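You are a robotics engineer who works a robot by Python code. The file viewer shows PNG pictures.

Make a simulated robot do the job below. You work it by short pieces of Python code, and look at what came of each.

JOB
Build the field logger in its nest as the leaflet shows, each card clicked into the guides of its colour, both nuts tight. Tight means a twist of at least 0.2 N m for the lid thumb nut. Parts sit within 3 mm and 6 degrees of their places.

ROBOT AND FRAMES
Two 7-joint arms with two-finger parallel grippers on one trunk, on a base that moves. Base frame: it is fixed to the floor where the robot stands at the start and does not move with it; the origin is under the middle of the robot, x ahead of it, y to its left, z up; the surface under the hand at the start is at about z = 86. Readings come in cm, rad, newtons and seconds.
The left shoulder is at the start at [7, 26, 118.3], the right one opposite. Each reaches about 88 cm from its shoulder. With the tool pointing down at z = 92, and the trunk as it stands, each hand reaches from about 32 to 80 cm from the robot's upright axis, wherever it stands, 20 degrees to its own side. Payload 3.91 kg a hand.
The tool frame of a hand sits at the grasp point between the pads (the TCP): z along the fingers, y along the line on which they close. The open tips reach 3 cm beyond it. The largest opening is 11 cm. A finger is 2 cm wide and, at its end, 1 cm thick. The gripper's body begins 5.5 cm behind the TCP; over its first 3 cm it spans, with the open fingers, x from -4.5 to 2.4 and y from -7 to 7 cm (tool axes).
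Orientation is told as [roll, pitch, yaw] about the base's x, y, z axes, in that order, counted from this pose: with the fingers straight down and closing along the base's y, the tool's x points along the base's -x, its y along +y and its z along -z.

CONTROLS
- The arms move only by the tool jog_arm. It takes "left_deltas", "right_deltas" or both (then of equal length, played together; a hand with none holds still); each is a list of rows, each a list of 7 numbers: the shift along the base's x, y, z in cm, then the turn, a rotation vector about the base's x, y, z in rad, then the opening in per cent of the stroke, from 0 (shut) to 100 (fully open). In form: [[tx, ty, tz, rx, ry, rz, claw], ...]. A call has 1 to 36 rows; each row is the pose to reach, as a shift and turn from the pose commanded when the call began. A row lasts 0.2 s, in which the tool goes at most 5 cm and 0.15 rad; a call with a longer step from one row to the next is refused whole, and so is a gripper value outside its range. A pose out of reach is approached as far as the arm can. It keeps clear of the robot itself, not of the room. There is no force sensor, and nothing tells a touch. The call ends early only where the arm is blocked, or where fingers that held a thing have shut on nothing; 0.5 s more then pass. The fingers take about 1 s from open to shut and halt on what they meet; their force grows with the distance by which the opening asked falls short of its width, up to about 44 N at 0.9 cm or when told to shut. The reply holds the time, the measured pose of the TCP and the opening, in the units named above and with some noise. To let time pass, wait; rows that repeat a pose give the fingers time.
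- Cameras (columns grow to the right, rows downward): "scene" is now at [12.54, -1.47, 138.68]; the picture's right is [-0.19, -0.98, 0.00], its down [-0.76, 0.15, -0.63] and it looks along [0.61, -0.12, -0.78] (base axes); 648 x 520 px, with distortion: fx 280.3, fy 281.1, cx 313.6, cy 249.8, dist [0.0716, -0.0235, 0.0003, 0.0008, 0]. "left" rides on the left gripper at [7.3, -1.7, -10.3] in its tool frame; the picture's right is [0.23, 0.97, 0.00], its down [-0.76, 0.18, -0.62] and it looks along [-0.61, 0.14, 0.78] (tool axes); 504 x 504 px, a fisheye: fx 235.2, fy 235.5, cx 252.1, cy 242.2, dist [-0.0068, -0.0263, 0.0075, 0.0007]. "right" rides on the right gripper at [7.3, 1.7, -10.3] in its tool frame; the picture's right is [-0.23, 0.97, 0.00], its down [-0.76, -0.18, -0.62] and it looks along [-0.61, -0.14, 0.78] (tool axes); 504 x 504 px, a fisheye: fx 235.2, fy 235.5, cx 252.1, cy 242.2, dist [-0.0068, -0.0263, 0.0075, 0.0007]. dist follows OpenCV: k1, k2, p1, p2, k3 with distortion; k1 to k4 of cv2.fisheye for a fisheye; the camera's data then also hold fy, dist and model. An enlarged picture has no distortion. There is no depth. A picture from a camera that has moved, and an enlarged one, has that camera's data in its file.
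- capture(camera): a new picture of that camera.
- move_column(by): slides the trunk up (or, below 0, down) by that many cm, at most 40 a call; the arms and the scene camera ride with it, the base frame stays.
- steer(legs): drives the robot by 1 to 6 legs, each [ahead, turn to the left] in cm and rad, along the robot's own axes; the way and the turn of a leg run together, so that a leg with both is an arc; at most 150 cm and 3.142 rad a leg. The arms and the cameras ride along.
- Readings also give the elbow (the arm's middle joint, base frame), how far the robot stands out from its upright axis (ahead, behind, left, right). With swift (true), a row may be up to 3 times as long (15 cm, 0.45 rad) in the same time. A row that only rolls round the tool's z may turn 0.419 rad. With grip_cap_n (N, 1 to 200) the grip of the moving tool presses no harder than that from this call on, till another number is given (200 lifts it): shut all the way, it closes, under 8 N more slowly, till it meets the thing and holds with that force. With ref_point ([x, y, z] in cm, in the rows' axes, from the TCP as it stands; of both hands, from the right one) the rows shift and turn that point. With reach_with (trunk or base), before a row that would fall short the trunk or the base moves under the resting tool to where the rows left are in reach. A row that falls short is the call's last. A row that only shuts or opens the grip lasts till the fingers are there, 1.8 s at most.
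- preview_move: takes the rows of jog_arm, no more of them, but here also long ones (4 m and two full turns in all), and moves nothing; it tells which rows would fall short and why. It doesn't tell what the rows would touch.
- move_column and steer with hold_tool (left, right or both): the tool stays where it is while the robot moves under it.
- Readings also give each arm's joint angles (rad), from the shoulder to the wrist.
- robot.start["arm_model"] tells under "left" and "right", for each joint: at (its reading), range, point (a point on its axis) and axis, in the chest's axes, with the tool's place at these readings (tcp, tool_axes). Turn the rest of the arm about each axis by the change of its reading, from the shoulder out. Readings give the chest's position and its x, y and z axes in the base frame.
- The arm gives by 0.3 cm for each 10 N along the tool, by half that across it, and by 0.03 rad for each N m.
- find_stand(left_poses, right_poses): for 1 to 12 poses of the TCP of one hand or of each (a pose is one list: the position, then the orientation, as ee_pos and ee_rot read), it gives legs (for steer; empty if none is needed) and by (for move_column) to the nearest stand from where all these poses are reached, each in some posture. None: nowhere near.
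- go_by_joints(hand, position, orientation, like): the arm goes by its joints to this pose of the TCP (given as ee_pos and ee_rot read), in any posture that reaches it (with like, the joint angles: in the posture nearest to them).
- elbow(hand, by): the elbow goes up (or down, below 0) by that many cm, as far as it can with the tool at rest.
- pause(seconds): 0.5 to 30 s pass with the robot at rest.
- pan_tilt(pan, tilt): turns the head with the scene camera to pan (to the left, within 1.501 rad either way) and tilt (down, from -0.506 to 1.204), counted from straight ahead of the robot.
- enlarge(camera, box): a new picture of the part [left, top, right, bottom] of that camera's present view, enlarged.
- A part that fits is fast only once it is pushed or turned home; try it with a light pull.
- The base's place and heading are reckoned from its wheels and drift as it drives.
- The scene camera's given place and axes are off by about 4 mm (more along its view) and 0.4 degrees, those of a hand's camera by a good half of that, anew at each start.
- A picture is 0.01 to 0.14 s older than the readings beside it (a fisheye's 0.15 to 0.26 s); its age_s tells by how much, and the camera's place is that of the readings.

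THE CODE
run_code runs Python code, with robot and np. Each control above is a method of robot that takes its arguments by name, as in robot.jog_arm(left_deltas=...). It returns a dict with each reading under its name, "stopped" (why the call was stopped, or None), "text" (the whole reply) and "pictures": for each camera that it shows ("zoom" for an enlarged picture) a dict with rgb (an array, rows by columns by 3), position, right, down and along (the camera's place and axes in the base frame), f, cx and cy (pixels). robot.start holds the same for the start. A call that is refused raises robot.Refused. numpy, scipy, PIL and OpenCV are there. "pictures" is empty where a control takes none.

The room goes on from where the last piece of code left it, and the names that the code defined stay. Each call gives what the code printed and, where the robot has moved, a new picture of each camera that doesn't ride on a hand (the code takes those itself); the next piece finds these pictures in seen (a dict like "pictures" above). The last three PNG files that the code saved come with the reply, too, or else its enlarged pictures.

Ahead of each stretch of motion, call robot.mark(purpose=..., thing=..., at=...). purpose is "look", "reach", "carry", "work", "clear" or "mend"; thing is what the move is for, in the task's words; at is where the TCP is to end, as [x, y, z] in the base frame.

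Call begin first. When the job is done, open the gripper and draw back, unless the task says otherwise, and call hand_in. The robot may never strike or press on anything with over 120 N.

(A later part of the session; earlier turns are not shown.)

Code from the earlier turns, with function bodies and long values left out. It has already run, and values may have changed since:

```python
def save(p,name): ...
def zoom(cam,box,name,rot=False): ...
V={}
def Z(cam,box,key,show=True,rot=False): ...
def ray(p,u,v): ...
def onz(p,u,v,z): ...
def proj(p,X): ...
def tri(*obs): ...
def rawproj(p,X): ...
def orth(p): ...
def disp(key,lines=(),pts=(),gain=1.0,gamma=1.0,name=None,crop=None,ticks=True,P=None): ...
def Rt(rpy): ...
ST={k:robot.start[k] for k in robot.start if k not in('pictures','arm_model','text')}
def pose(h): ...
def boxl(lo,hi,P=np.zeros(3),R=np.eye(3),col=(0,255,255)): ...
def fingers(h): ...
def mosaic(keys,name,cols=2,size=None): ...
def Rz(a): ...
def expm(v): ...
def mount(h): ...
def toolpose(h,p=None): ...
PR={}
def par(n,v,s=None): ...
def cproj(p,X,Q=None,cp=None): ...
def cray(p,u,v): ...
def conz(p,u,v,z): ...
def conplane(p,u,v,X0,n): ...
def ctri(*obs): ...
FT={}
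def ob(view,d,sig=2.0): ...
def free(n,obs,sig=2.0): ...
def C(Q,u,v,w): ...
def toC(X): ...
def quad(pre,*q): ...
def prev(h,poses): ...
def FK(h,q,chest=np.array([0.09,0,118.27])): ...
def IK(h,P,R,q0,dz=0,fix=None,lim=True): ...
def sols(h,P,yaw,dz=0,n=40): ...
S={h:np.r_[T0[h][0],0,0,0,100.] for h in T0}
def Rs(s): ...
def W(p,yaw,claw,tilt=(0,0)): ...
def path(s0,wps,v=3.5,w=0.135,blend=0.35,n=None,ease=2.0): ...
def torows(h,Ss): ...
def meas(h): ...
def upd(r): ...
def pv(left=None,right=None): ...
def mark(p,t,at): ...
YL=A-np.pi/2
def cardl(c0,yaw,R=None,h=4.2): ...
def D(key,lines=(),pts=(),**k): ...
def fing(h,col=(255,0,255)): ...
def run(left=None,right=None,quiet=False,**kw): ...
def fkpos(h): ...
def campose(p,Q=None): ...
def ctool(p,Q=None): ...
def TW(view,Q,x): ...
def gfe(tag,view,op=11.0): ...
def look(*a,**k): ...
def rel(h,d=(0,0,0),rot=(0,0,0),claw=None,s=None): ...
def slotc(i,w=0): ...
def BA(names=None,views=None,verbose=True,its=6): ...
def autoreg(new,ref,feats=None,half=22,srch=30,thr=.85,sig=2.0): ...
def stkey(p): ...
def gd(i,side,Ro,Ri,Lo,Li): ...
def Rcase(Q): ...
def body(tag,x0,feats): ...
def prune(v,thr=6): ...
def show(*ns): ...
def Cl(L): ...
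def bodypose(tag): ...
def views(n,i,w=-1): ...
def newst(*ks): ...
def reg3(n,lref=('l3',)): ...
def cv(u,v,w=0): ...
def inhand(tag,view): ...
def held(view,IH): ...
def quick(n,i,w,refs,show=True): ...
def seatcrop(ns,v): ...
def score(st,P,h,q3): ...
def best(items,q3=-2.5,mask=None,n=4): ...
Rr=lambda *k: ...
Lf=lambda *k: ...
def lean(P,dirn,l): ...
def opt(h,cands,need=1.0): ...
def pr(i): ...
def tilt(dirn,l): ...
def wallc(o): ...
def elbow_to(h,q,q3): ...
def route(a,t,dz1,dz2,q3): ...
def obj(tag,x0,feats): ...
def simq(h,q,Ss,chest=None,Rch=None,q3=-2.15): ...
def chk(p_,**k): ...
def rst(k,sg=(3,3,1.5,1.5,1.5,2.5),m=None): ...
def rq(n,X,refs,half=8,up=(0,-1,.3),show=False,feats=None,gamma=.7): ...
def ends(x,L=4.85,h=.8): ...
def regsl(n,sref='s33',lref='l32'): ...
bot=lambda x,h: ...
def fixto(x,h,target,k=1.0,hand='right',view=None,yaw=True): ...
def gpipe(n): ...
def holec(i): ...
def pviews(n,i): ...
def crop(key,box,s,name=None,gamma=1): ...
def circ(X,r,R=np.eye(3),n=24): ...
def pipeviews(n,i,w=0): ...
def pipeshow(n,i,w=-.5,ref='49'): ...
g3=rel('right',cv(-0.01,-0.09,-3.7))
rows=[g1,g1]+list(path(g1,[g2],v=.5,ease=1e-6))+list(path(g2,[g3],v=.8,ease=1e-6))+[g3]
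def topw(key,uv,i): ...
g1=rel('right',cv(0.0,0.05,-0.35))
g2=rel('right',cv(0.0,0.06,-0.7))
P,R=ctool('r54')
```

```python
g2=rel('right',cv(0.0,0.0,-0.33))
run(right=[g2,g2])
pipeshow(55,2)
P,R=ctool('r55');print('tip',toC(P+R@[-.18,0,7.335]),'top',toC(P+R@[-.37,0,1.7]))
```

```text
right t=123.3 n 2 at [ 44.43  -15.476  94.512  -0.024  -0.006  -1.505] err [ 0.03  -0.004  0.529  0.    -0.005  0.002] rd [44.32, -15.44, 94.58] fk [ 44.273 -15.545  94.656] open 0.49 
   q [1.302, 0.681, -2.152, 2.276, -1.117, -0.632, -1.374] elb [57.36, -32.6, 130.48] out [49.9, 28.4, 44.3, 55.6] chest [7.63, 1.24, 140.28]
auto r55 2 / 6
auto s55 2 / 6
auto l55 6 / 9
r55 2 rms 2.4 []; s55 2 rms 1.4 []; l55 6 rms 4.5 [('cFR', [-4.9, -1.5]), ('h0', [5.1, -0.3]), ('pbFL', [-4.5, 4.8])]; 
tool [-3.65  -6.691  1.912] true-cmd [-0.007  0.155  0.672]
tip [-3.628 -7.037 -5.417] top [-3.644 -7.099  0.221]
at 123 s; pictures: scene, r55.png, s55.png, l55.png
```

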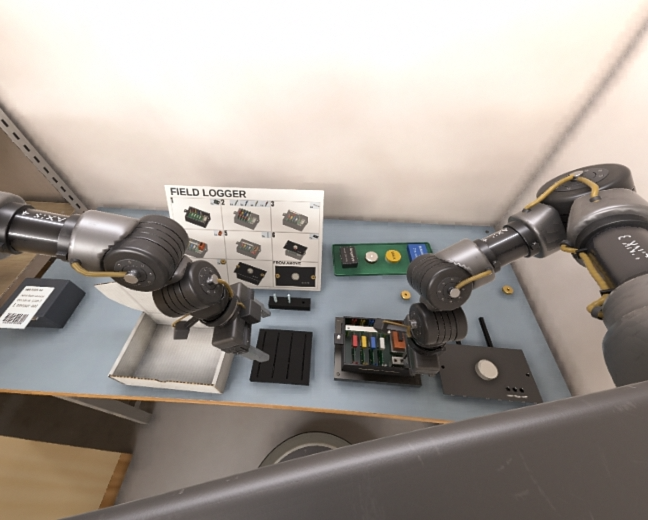

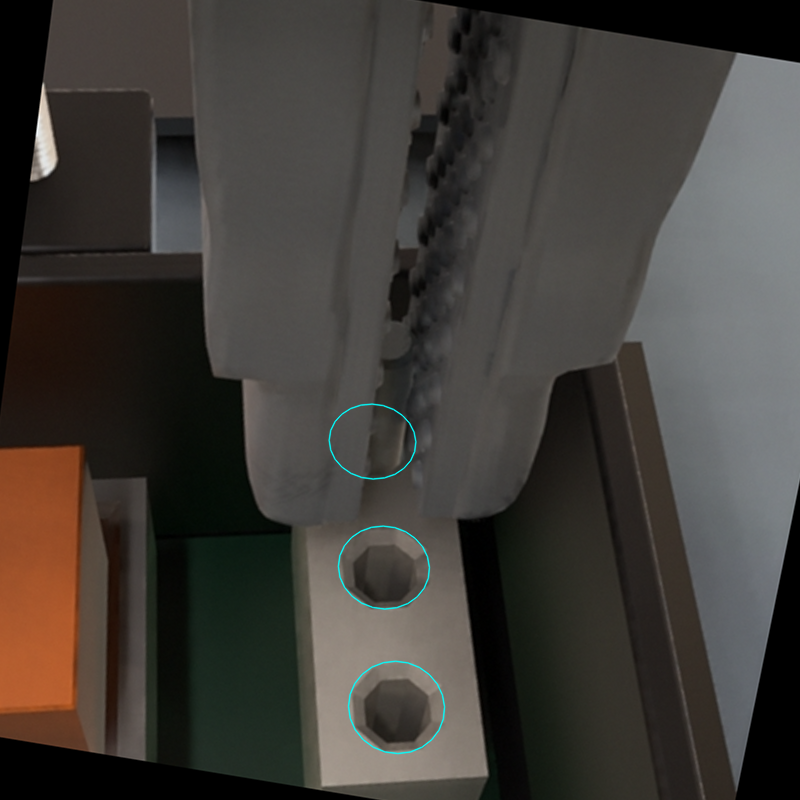

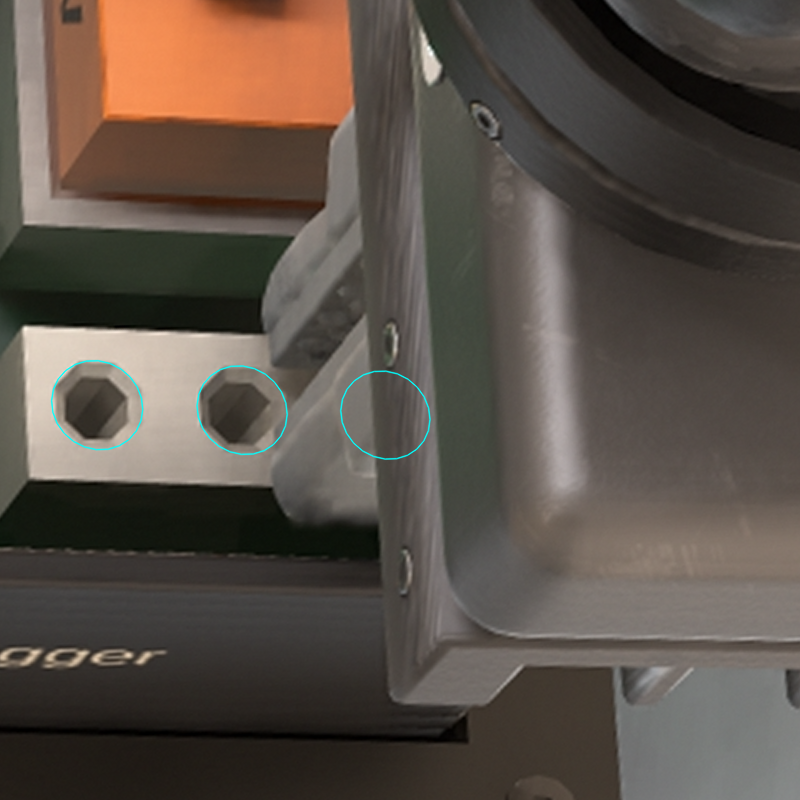

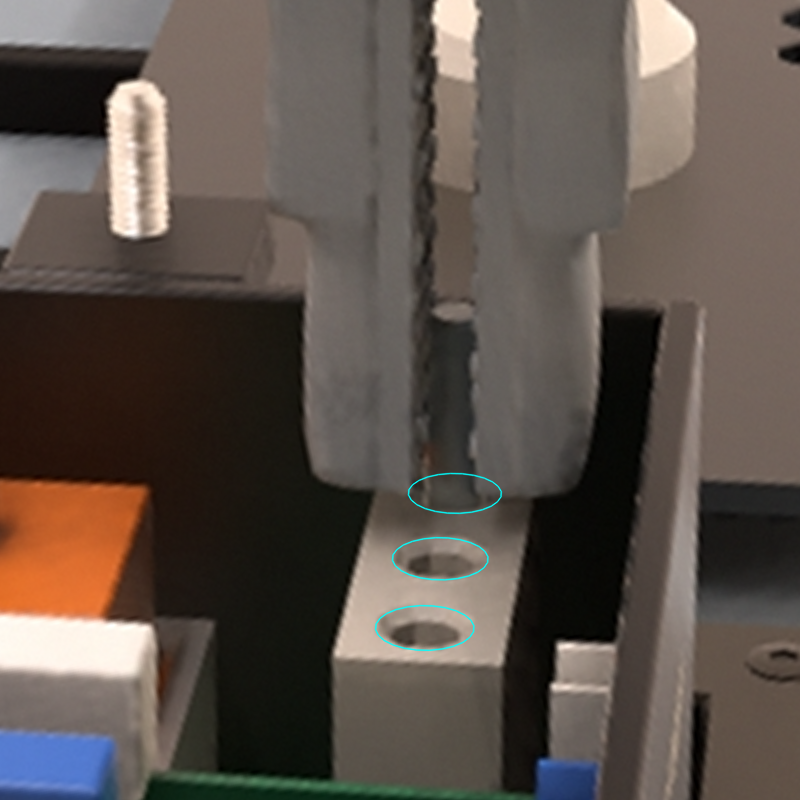

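```python
PIN=S['right'].copy()   # pressed pose, pipe 1
g=rel('right',(0,0,.55));g2=rel('right',(0,0,.55),claw=12)
mark('clear','first light pipe',g[:3]+[0,0,4])
run(right=[g,g2],quiet=True);print(ST['right_opening'])
PC2=np.array([0.17,-0.02,0.05])
gp=gpipe(2);gp[:3]+=PC2
w1=rel('right',(0,0,5.0));w2=W((53,-6,99.6),YL,18);w3=gp.copy();w3[2]=99.0
p=path(S['right'],[w1,w2,w3,gp],v=3.2,blend=[2,6,2.2]);print(np.round(p[:,:3],1));chk(p)
```

```text
1.3
[[ 44.4 -15.5  95.3]
 [ 44.4 -15.5  97.6]
 [ 45.7 -14.   99.5]
 [ 47.8 -11.7  99.6]
 [ 49.9  -9.4  99.6]
 [ 51.6  -6.8  99.6]
 [ 53.   -4.1  99.5]
 [ 54.   -1.1  99.5]
 [ 54.7   1.9  99.4]
 [ 55.3   5.   99.3]
 [ 56.    8.   99.2]
 [ 56.6  11.   99.1]
 [ 57.3  14.1  99. ]
 [ 57.6  15.7  96.8]
 [ 57.6  15.7  94.5]
 [ 57.6  15.7  93.7]]
n 16 wall 12.7 q [ 1.37 -0.06 -2.03  1.18 -1.09 -0.03 -1.6 ] q2min -0.06 q4 1.18..2.37 q5min -1.20 err 0.000
at 124 s; pictures: scene
```

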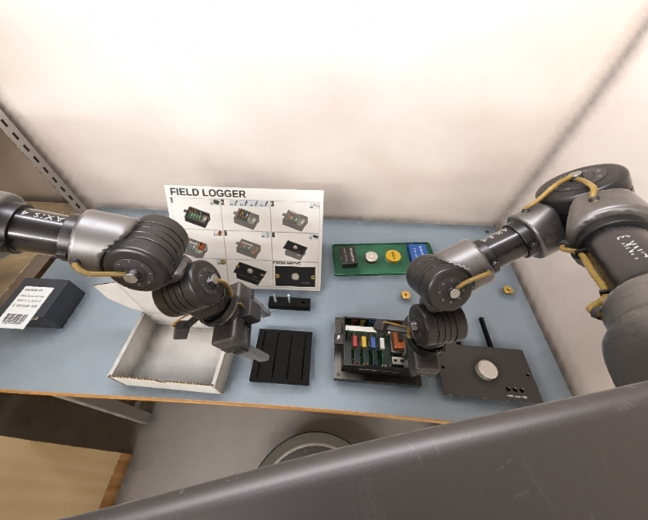

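```python
mark('reach','second light pipe',gp[:3])
run(right=list(p)+[gp])
pviews(56,2)
look('scene',C(PR,*holec(1),-1),5,'s56',up=(1,0,0),N=800,gamma=.7);
```

```text
right t=127.9 n 17 at [57.786 16.027 93.671  0.001 -0.002 -1.505] err [ 0.14   0.289 -0.005  0.001 -0.002  0.005] rd [57.79, 16.03, 93.75] fk [57.662 16.022 93.647] open 2.36 
   q [1.367, -0.07, -2.03, 1.169, -1.084, -0.023, -1.607] elb [55.75, -4.58, 131.42] out [58.0, 28.4, 44.3, 32.3] chest [7.79, 1.27, 140.24]
at 128 s; pictures: scene, r56.png, l56.png, s56.png
```

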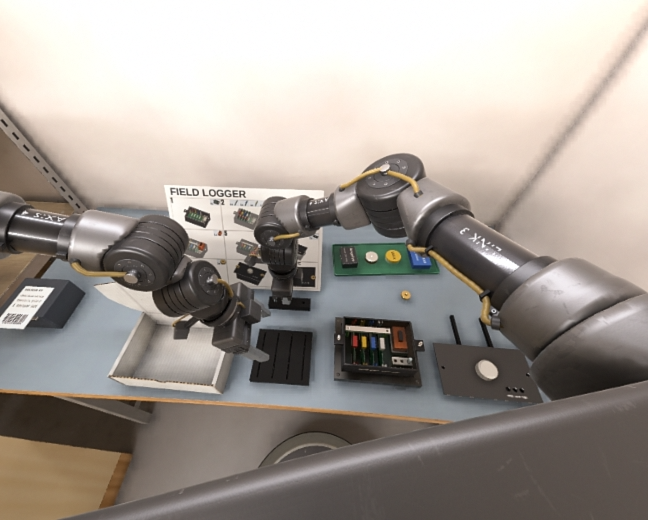

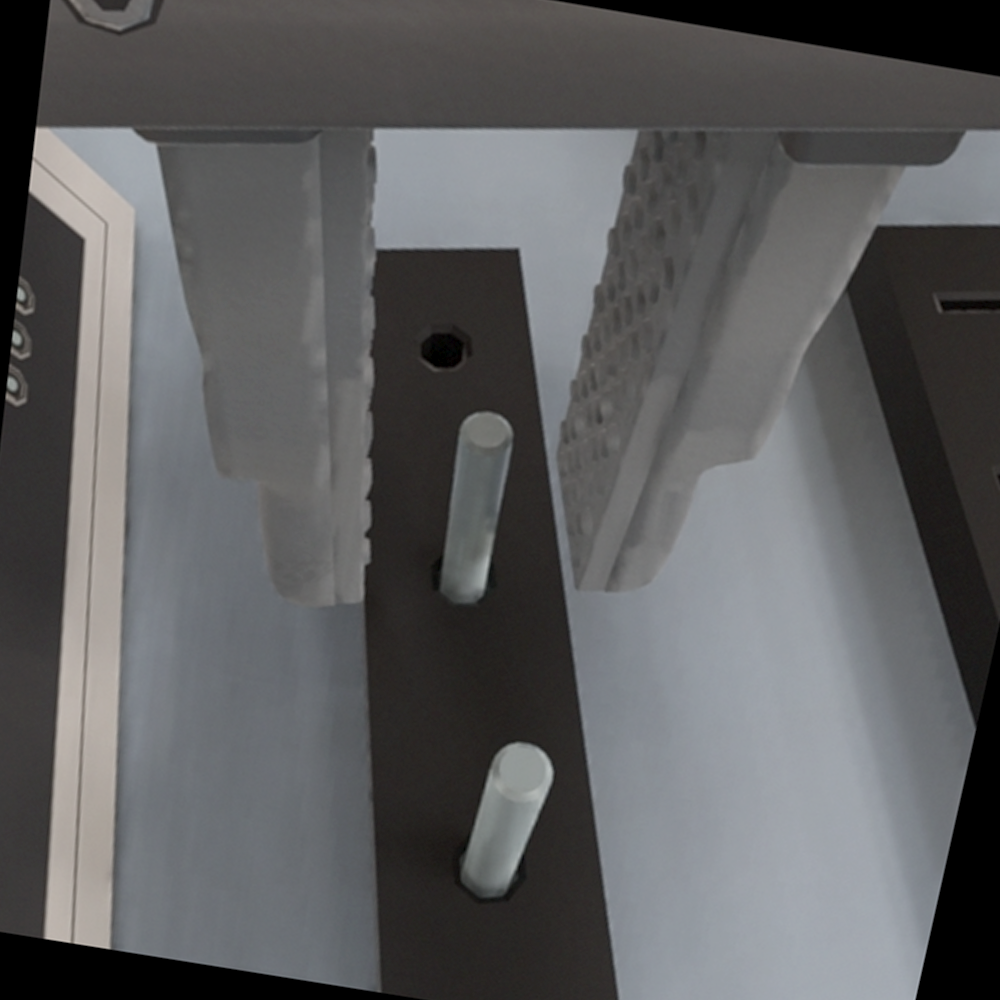

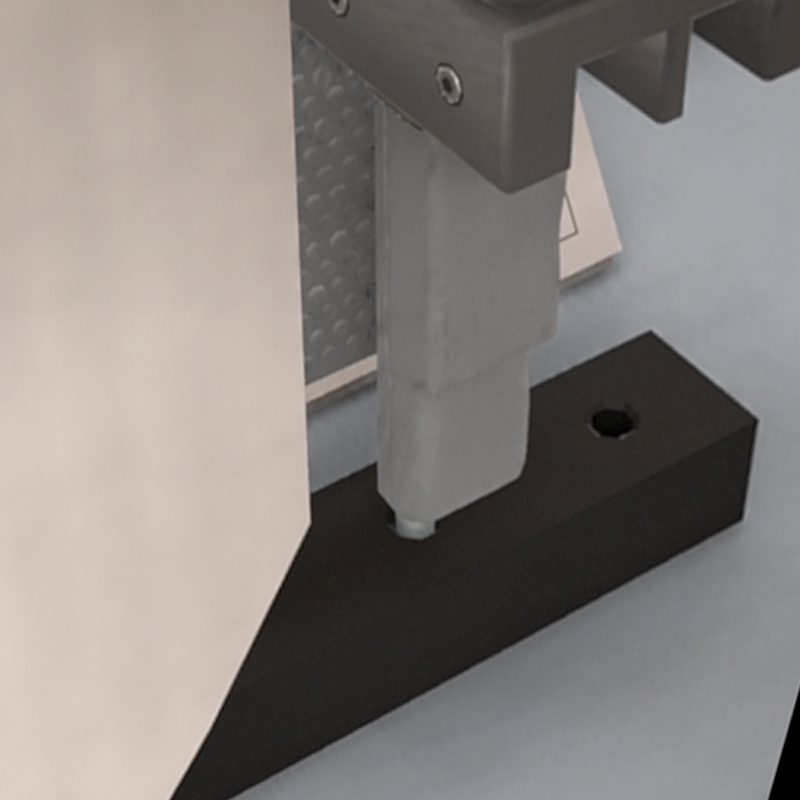

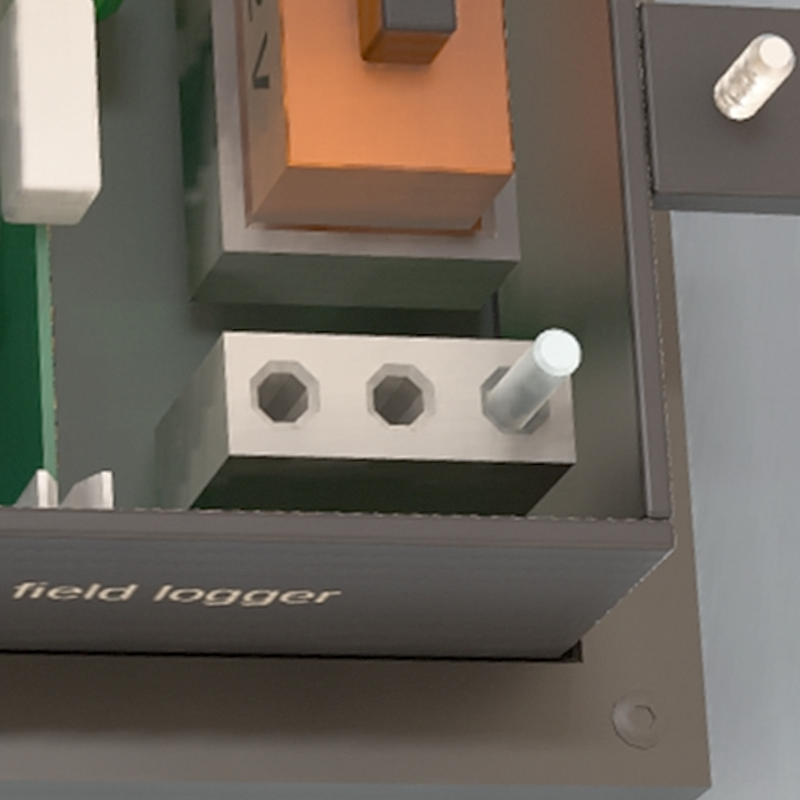

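```python
rst('r56',m=[-.13,.3,.1,0,0,0])
ob('r56',{'p2top':(486,432),'p2h':(464,578),'p1top':(521,768),'p1h':(490,872),'prFRt':(518,248),'p3h':(446,348)},3)
BA(['st'],['r56'],its=15);show('st_r56')
P,R=ctool('r56');print(P,P-S['right'][:3])
print('pipe top in tool',R.T@(PR['p_p2top']-P), 'h',R.T@(FT['p2h'](PR)-P))
```

```text
r56 6 rms 3.8 [('p1h', [1.0, -7.6])]; 
st_r56 [-0.0767, 0.2529, 0.0128, -0.0006, -0.0, 0.0013] +- [0.02, 0.037, 0.065, 0.003, 0.003, 0.003]
[57.709 16.28  93.684] [0.063 0.542 0.008]
pipe top in tool [-0.49  -0.197  1.677] h [-0.48  -0.218  5.308]
at 128 s; pictures: none, as the robot has not moved
```

```python
g=rel('right',R@[-.13,-.2,0]*[1,1,0],claw=14)
run(right=[g,rel('right',claw=0,s=g),rel('right',claw=0,s=g)],grip_cap_n=20)
def carrypipe(i,name):
    h=W(C(PR,*(holec(i)+[0,.33]),6.45)-[.04,.22,.15],YL,0)
    w0=rel('right',(0,0,2.6));w1=rel('right',(0,0,8.4));w2=W((54.5,-4,102.2),YL,0);w3=h.copy();w3[2]=102.0
    p0=[rel('right',(0,0,z)) for z in (.5,1.4,2.6)]
    p=path(w0,[w1,w2,w3,h],v=3.0,blend=[2.8,6,0.8],ease=1e-6)
    p=p0+list(p[:-1])+[(p[-2]+2*p[-1])/3,h,h]
    print(np.round(np.array(p)[:,:3],1).tolist())
    if chk(np.array(p))<3:return
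    mark('carry',name,h[:3]-[0,0,4.4]);run(right=p)
if .3<ST['right_opening']<.7:
    carrypipe(1,'second light pipe');pipeshow(57,1)
```

```text
right t=129.3 n 3 at [57.565 15.924 93.649 -0.    -0.003 -1.504] err [ 0.109  0.329 -0.028 -0.    -0.003  0.006] rd [57.46, 15.85, 93.64] fk [57.422 15.813 93.724] open 0.46 
   q [1.368, -0.063, -2.026, 1.19, -1.087, -0.035, -1.595] elb [55.83, -4.7, 131.2] out [57.7, 28.4, 44.3, 32.3] chest [7.8, 1.22, 140.24]
[[57.5, 15.6, 94.2], [57.5, 15.6, 95.1], [57.5, 15.6, 96.3], [57.5, 15.6, 99.2], [57.3, 14.4, 101.7], [56.9, 11.6, 102.1], [56.4, 8.7, 102.1], [56.0, 5.8, 102.1], [55.5, 2.9, 102.2], [55.0, -0.0, 102.2], [54.0, -2.8, 102.2], [52.6, -5.3, 102.2], [50.8, -7.6, 102.1], [48.7, -9.7, 102.1], [46.6, -11.8, 102.0], [44.5, -13.8, 101.9], [44.4, -13.9, 100.0], [44.3, -14.0, 99.0], [44.3, -14.0, 99.0]]
n 19 wall 13.8 q [ 1.39  0.66 -2.09  2.4  -1.22 -0.55 -1.21] q2min -0.05 q4 1.21..2.47 q5min -1.25 err 0.000
right t=133.5 n 19 at [ 44.377 -13.76   98.963  -0.007   0.002  -1.506] err [ 0.061  0.252 -0.079 -0.007  0.002  0.001] rd [44.22, -13.83, 99.09] fk [ 44.038 -13.747  98.982] open 0.44 
   q [1.401, 0.637, -2.112, 2.395, -1.211, -0.552, -1.194] elb [58.7, -30.48, 133.19] out [50.0, 28.4, 44.2, 54.2] chest [7.66, 1.28, 140.22]
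auto r57 4 / 9
auto s57 6 / 10
auto l57 7 / 8
r57 4 rms 2.5 []; s57 6 rms 1.9 []; l57 7 rms 4.1 [('cFR', [-4.2, -1.5]), ('h0', [5.0, 0.4]), ('pbFL', [-4.1, 4.6])]; 
tool [-3.596 -4.85   6.291] true-cmd [ 0.012  0.536 -0.009]
at 133 s; pictures: scene, r57.png, s57.png, l57.png
```

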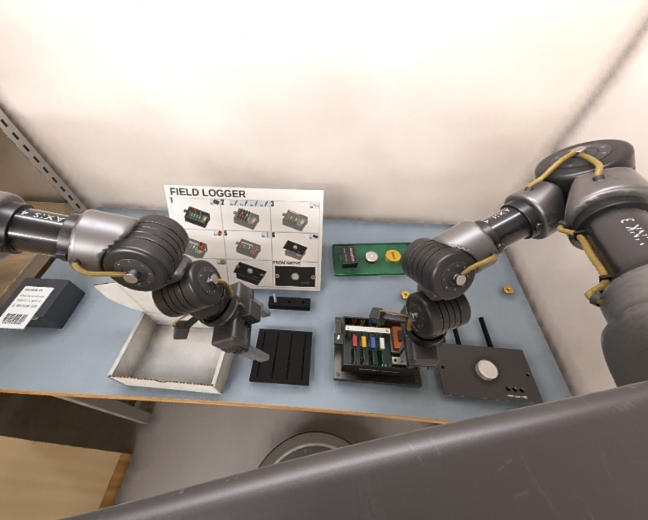

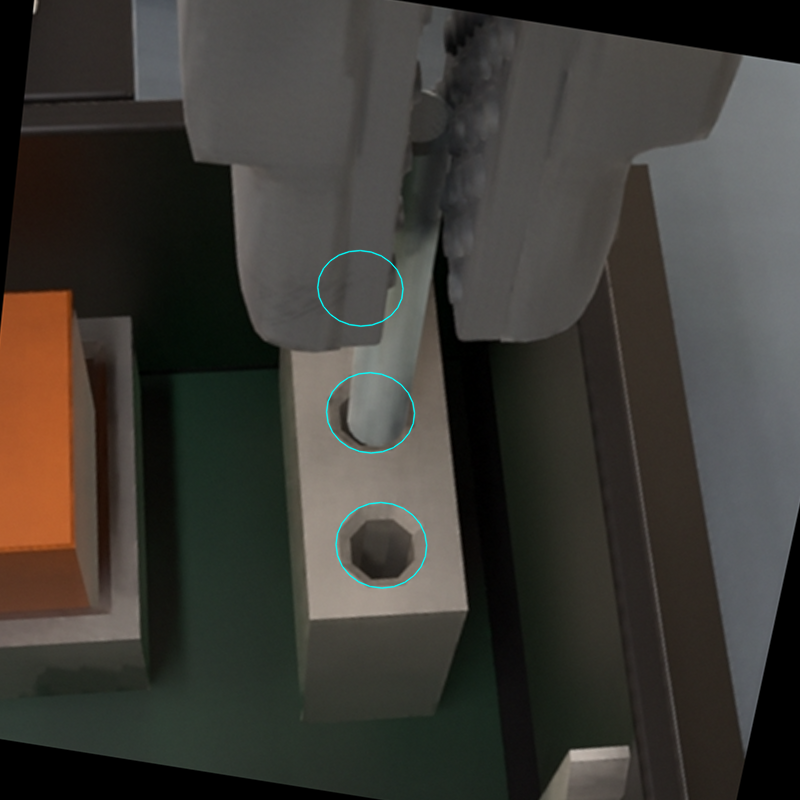

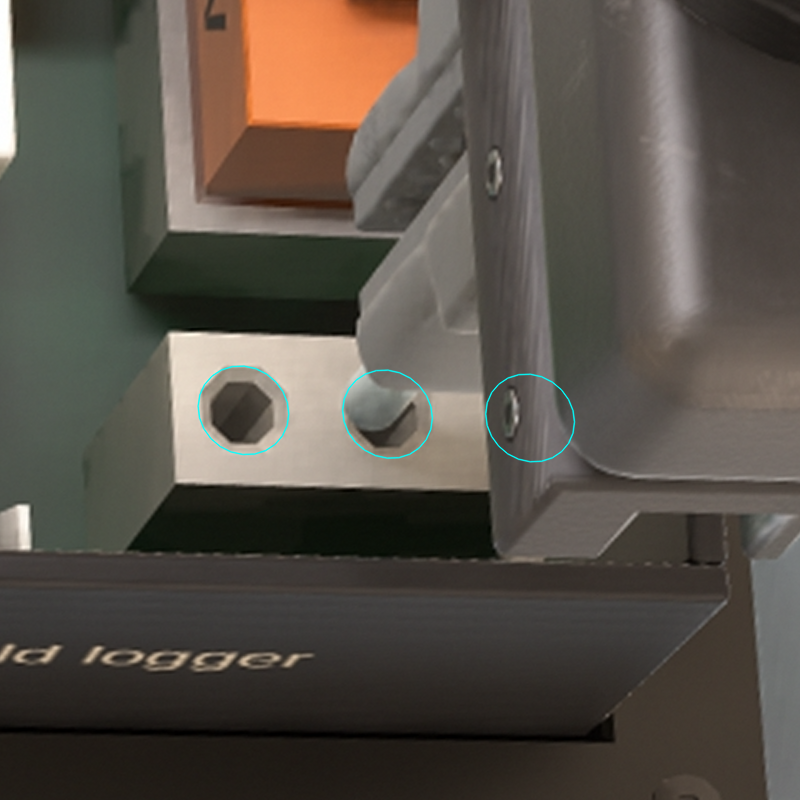

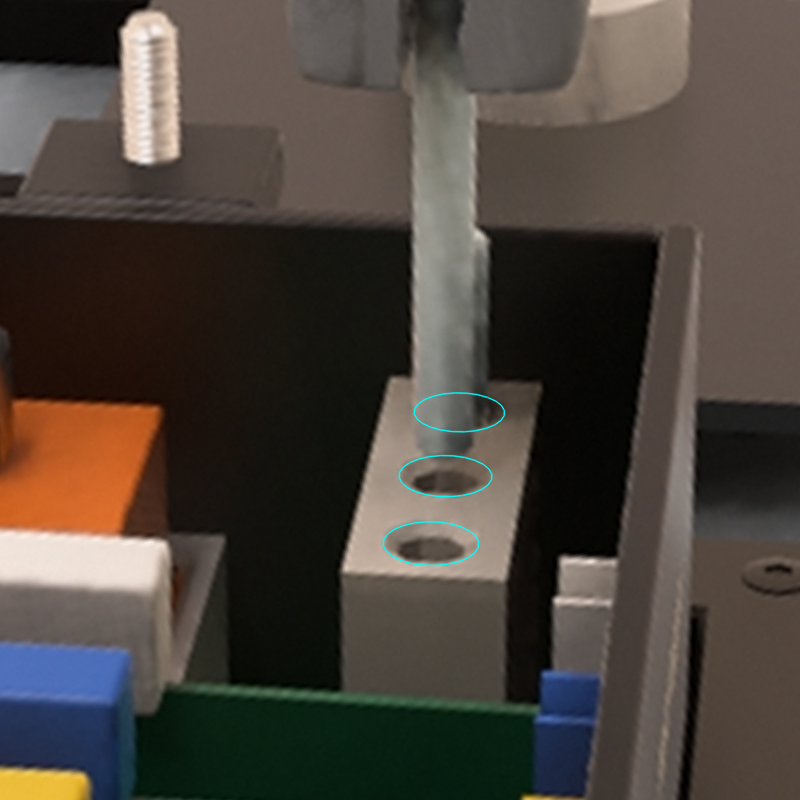

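```python
def pmeas(n,i,r,s,l,t):
    P,R=ctool('r%d'%n)
    X,e=ctri((V['r%d'%n],*r),(V['s%d'%n],*s),(V['l%d'%n],*l));T=conplane(V['r%d'%n],*t,P+R@[0,0,1.66],R[:,2])
    print('tip',toC(X),e,'top',toC(T),'hole',holec(i),'in tool',R.T@(X-P),R.T@(T-P));return toC(X),toC(T)
pmeas(57,1,(378,420),(374,405),(443,441),(426,117))
```

```text
tip [-3.626 -5.207 -1.046] [0.028 0.045 0.04 ] top [-3.655 -5.172  4.633] hole [-3.589 -5.497] in tool [-0.327  0.007  7.339] [-0.315 -0.051  1.66 ]
at 133 s; pictures: none, as the robot has not moved
```

```python
g1=rel('right',cv(0.04,-0.27,-0.22))
run(right=[g1,g1]);pipeshow(58,1)
P,R=ctool('r58');print('tip',toC(P+R@[-.33,0,7.335]),'top',toC(P+R@[-.32,0,1.7]))
```

```text
right t=134.2 n 2 at [ 44.477 -14.037  98.904  -0.005   0.     -1.506] err [ 0.104  0.242  0.081 -0.005  0.     0.001] rd [44.39, -14.16, 98.91] fk [ 44.217 -14.038  98.873] open 0.44 
   q [1.398, 0.651, -2.11, 2.391, -1.208, -0.553, -1.211] elb [58.67, -31.01, 133.12] out [50.0, 28.4, 44.2, 54.7] chest [7.69, 1.27, 140.21]
auto r58 4 / 9
auto s58 6 / 10
auto l58 6 / 8
r58 4 rms 2.6 []; s58 6 rms 2.0 []; l58 6 rms 3.8 [('h0', [5.6, -0.8]), ('pbFL', [-3.6, 4.1])]; 
tool [-3.517 -5.159  6.226] true-cmd [0.054 0.499 0.146]
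tip [-3.539 -5.504 -1.108] top [-3.521 -5.483  4.527]
at 134 s; pictures: scene, r58.png, s58.png, l58.png
```

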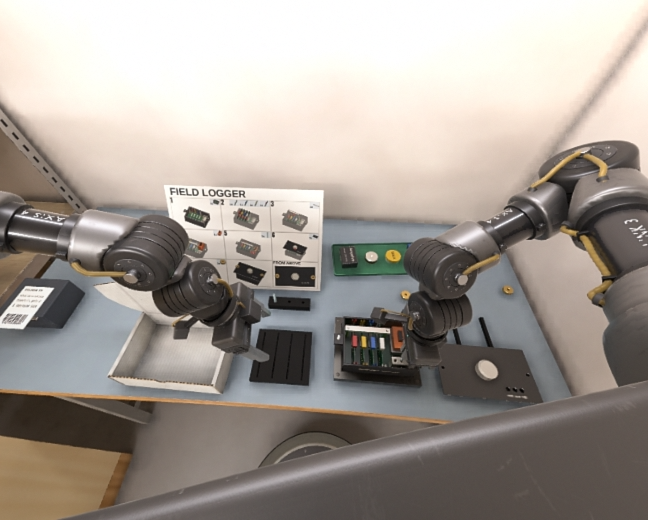

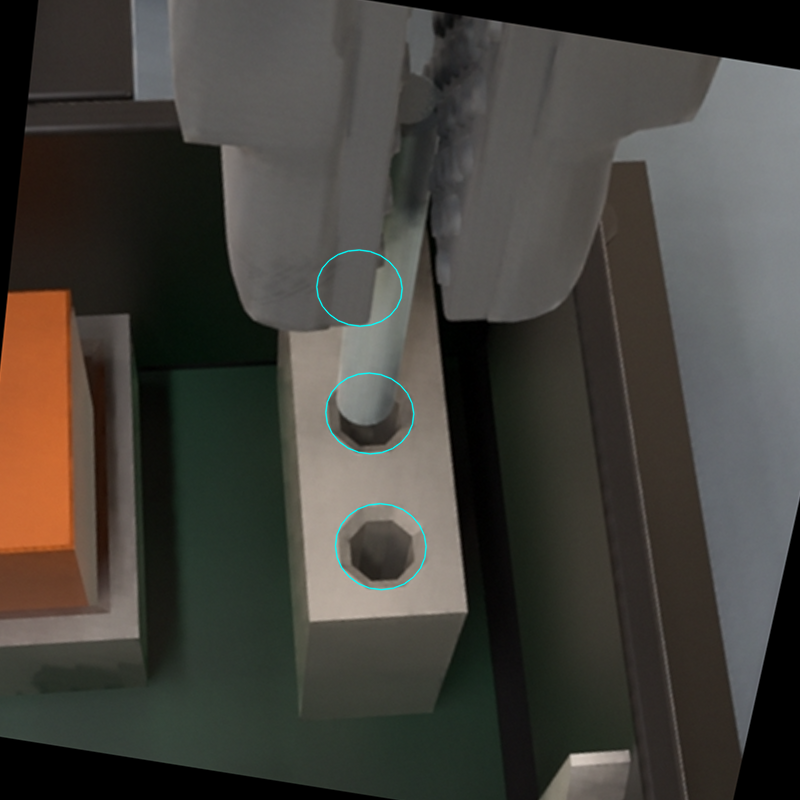

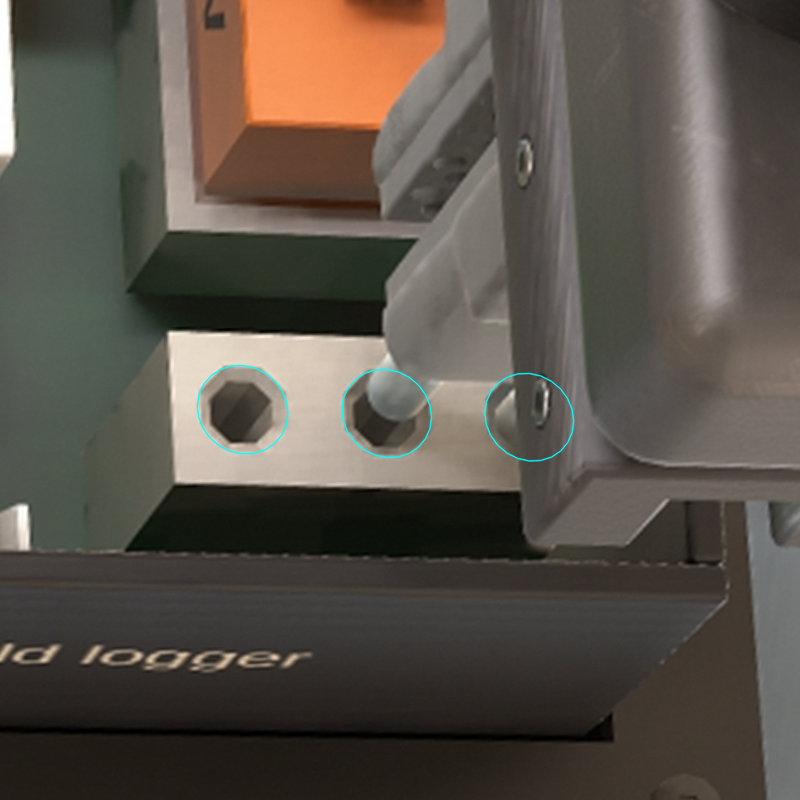

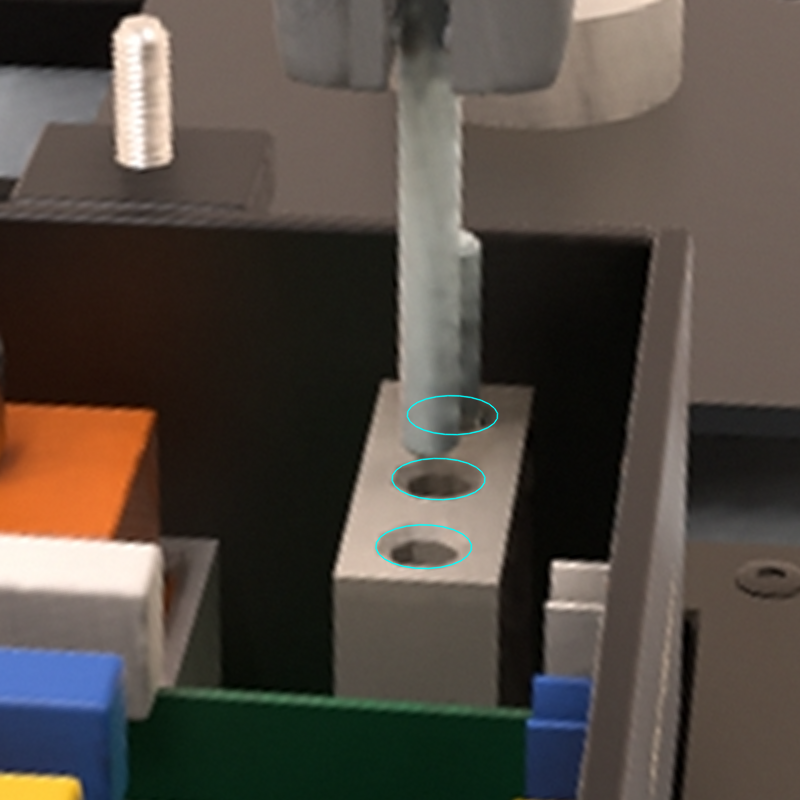

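```python
def insertpipe(du,dv,name,zend=94.1):
    g1=rel('right',cv(du,dv,-0.3));g2=rel('right',cv(du,dv,-1.2));g3=g2.copy();g3[2]=95.0;g4=g2.copy();g4[2]=zend
    rows=[g1]+list(path(g1,[g2],v=.5,ease=1e-6))+list(path(g2,[g3],v=.9,ease=1e-6))+list(path(g3,[g4],v=.46,ease=1e-6))+[g4]
    mark('work',name,g4[:3]);run(right=rows)
insertpipe(-.06,0,'second light pipe');pipeshow(59,1)
```

```text
right t=136.6 n 9 at [ 44.273 -14.048  94.676  -0.007  -0.006  -1.502] err [-0.04   0.235  0.576 -0.007 -0.006  0.004] rd [44.22, -14.14, 94.53] fk [ 44.25  -13.957  94.575] open 0.44 
   q [1.278, 0.663, -2.105, 2.271, -1.143, -0.63, -1.356] elb [57.69, -31.86, 129.71] out [49.9, 28.4, 44.3, 54.9] chest [7.71, 1.46, 140.17]
auto r59 5 / 9
auto s59 5 / 10
auto l59 3 / 8
r59 4 rms 2.8 [('pbFL', [-0.4, -4.5])]; s59 5 rms 1.9 []; l59 3 rms 3.0 []; 
tool [-3.628 -5.152  1.986] true-cmd [0.002 0.503 0.628]
at 137 s; pictures: scene, r59.png, s59.png, l59.png
```

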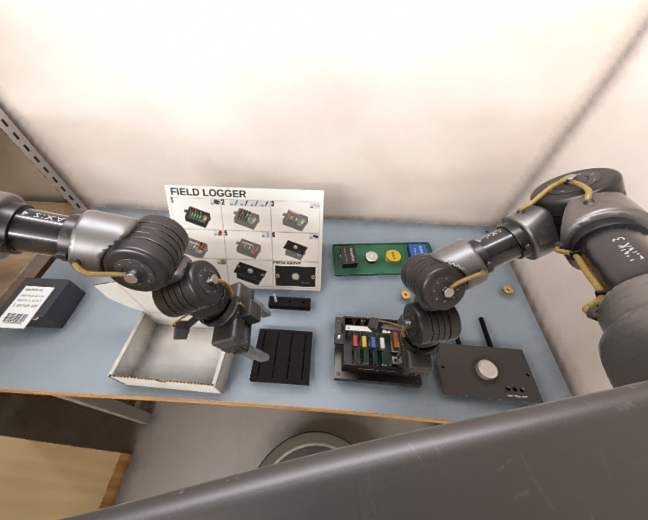

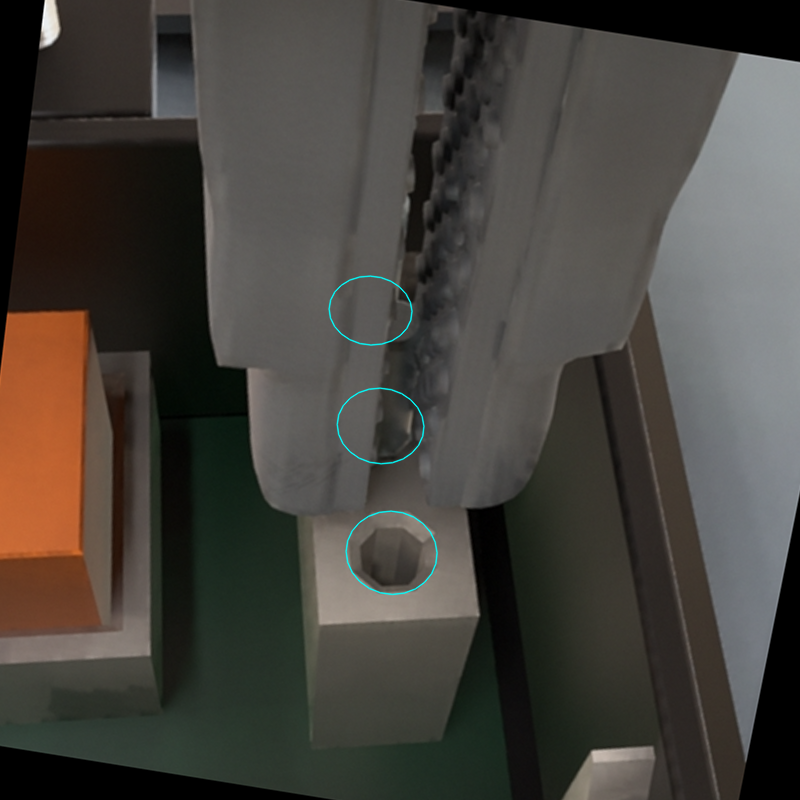

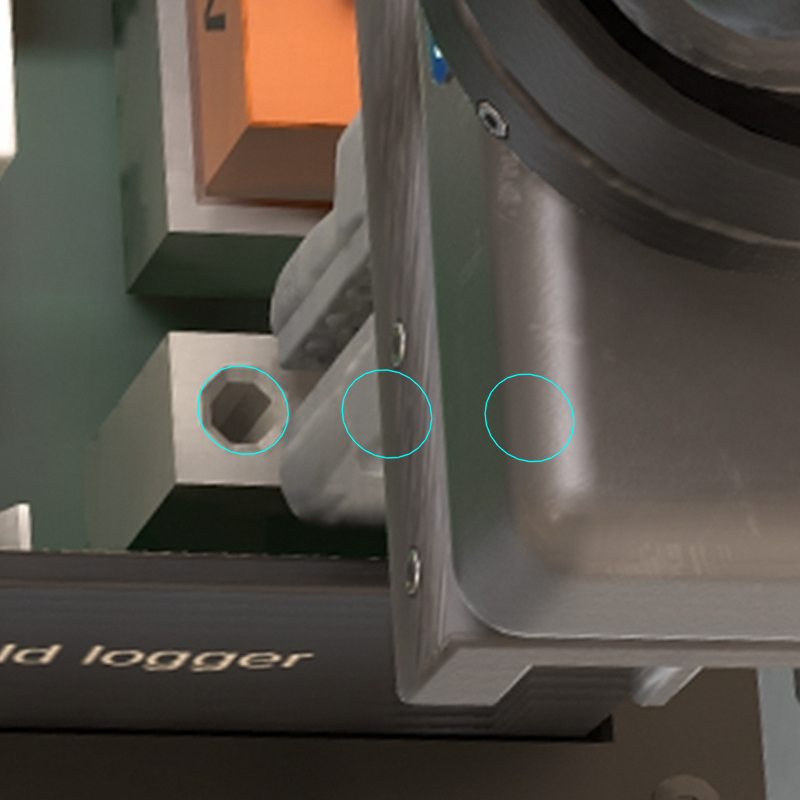

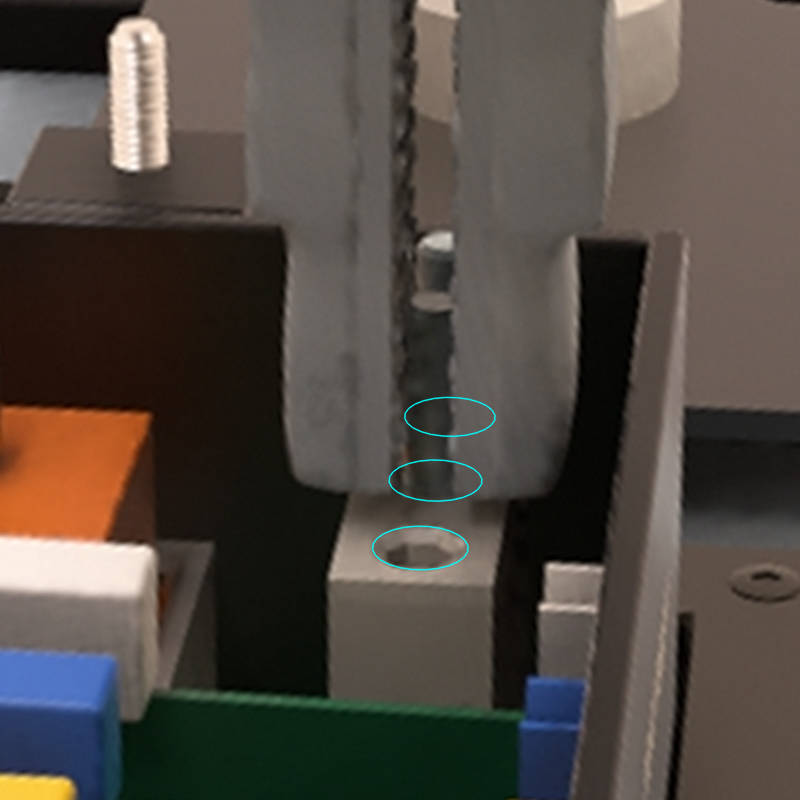

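```python
print(topw('l59',(433,300),1))
g=rel('right',(0,0,.5));g2=rel('right',(0,0,.5),claw=12)
mark('clear','second light pipe',g[:3]+[0,0,4])
run(right=[g,g2],quiet=True);print(ST['right_opening'])
gp=gpipe(1);gp[:3]+=[0.05,-0.1,0.05]
w1=rel('right',(0,0,5.0));w2=W((53,-4,99.6),YL,18);w3=gp.copy();w3[2]=99.0
p=path(S['right'],[w1,w2,w3,gp],v=3.2,blend=[2,6,2.2])
if chk(p)>3 and ST['right_opening']>1:
    mark('reach','third light pipe',gp[:3])
    run(right=list(p)+[gp])
    look('right',PR['p_p1top']+[0,0,-1],6,'r60',up=(0,-1,0.3),N=1000,gamma=.7)
    look('scene',C(PR,*holec(1),-1),5,'s60',up=(1,0,0),N=800,gamma=.7);
```

```text
[-3.553 -5.497  0.436]
1.26
n 17 wall 12.9 q [ 1.34 -0.18 -2.02  1.   -1.11  0.02 -1.65] q2min -0.18 q4 1.00..2.37 q5min -1.22 err 0.000
right t=141.3 n 18 at [57.56  19.848 93.638  0.001 -0.004 -1.505] err [ 0.279  0.183 -0.012  0.001 -0.004  0.005] rd [57.38, 19.76, 93.69] fk [57.498 19.852 93.758] open 2.35 
   q [1.349, -0.183, -2.03, 0.993, -1.103, 0.031, -1.653] elb [53.28, -0.73, 130.82] out [58.9, 28.4, 44.3, 32.6] chest [7.87, 1.37, 140.26]
at 141 s; pictures: scene, r60.png, s60.png
```

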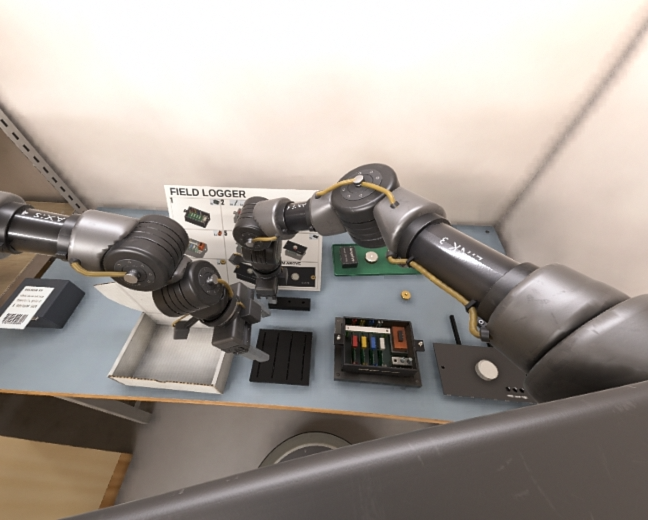

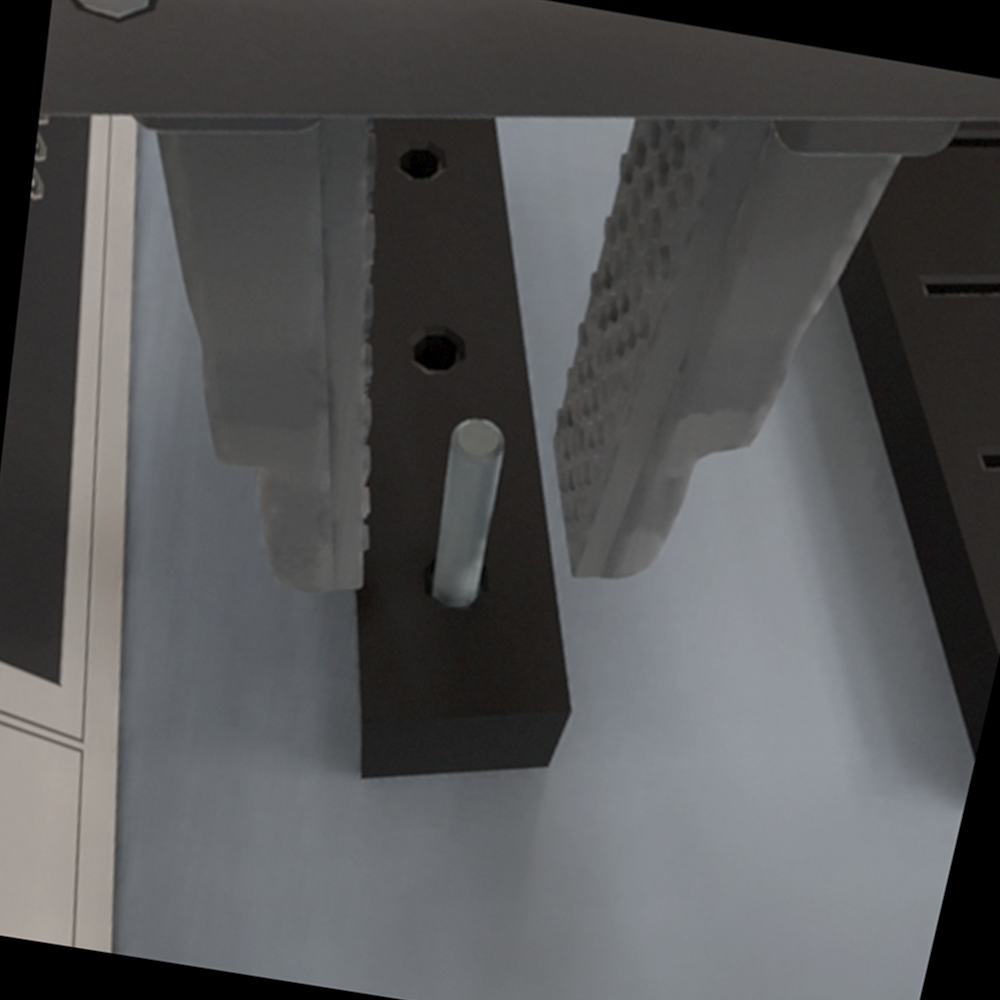

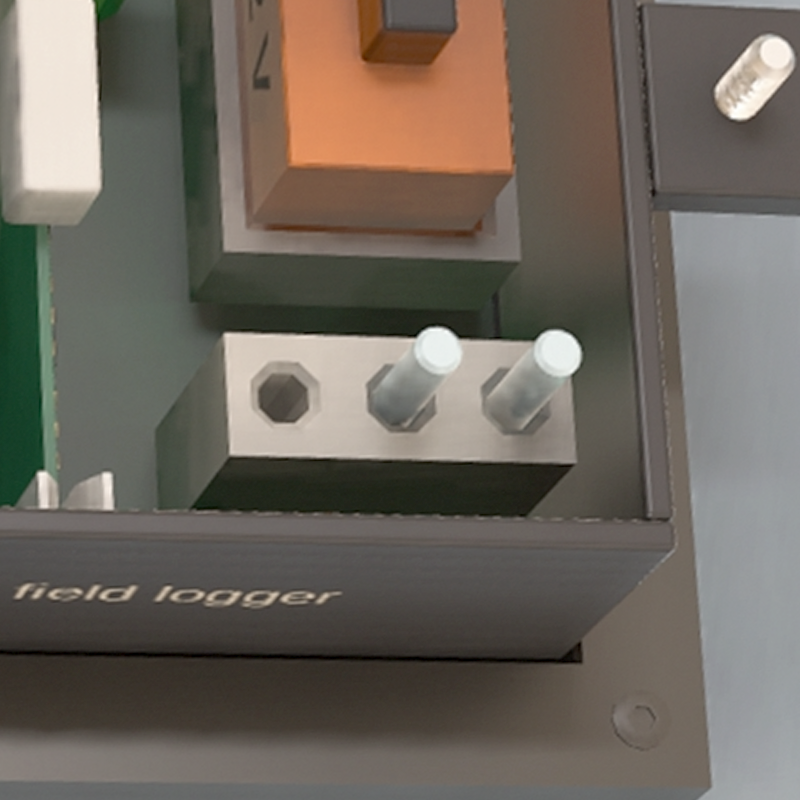

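```python
rst('r60',m=[-.1,.27,.05,0,0,0])
ob('r60',{'p1top':(478,439),'p1h':(457,582),'p2h':(438,349),'p3h':(422,161),'prFLt':(571,711),'prFLb':(549,766)},3)
BA(['st'],['r60'],its=15)
P,R=ctool('r60');t=R.T@(PR['p_p1top']-P);print(P-S['right'][:3],t)
if abs(t[1])<.4 and abs(t[0]+.35)<.4:
    g=rel('right',R@[t[0]+.33,t[1],0]*[1,1,0],claw=14)
    run(right=[g,rel('right',claw=0,s=g),rel('right',claw=0,s=g)],grip_cap_n=20)
    if .3<ST['right_opening']<.7:
        carrypipe(0,'third light pipe');pipeshow(61,0)
```

```text
r60 6 rms 2.5 []; 
[0.082 0.322 0.029] [-0.197 -0.079  1.698]
right t=142.8 n 3 at [57.322 20.087 93.463  0.002 -0.003 -1.504] err [ 0.129  0.294 -0.187  0.002 -0.003  0.006] rd [57.25, 20.06, 93.69] fk [57.308 20.017 93.705] open 0.49 
   q [1.347, -0.188, -2.03, 0.99, -1.103, 0.031, -1.651] elb [53.33, -0.7, 130.85] out [58.8, 28.4, 44.3, 32.7] chest [7.88, 1.35, 140.26]
[[57.2, 19.8, 94.1], [57.2, 19.8, 95.0], [57.2, 19.8, 96.2], [57.2, 19.8, 99.2], [57.1, 18.6, 101.7], [56.7, 15.7, 102.1], [56.4, 12.8, 102.1], [56.1, 9.9, 102.1], [55.7, 7.0, 102.1], [55.4, 4.1, 102.1], [55.1, 1.1, 102.2], [54.3, -1.7, 102.2], [53.0, -4.3, 102.2], [51.2, -6.6, 102.1], [49.0, -8.6, 102.1], [46.7, -10.5, 102.0], [44.5, -12.3, 101.9], [44.3, -12.4, 100.0], [44.2, -12.5, 99.0], [44.2, -12.5, 99.0]]
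n 20 wall 15.4 q [ 1.37  0.62 -2.06  2.39 -1.25 -0.54 -1.16] q2min -0.18 q4 1.02..2.46 q5min -1.28 err 0.000
right t=147.2 n 20 at [ 44.296 -12.581  98.941   0.002  -0.004  -1.504] err [ 0.078 -0.069 -0.102  0.002 -0.004  0.002] rd [44.24, -12.61, 99.05] fk [ 44.211 -12.826  99.13 ] open 0.49 
   q [1.419, 0.595, -2.135, 2.386, -1.189, -0.552, -1.169] elb [59.2, -29.16, 133.7] out [50.0, 28.4, 44.3, 52.9] chest [7.79, 1.16, 140.38]
auto r61 6 / 11
auto s61 5 / 8
auto l61 5 / 8
r61 6 rms 3.7 [('pbFL', [4.1, -2.9]), ('gi3FR', [-5.5, -1.0])]; s61 5 rms 2.0 []; l61 5 rms 3.5 [('h0', [5.2, -0.7]), ('pbFL', [-3.0, 3.5])]; 
tool [-3.431 -3.817  6.196] true-cmd [ 0.208  0.077 -0.104]
at 147 s; pictures: scene, r61.png, s61.png, l61.png
```

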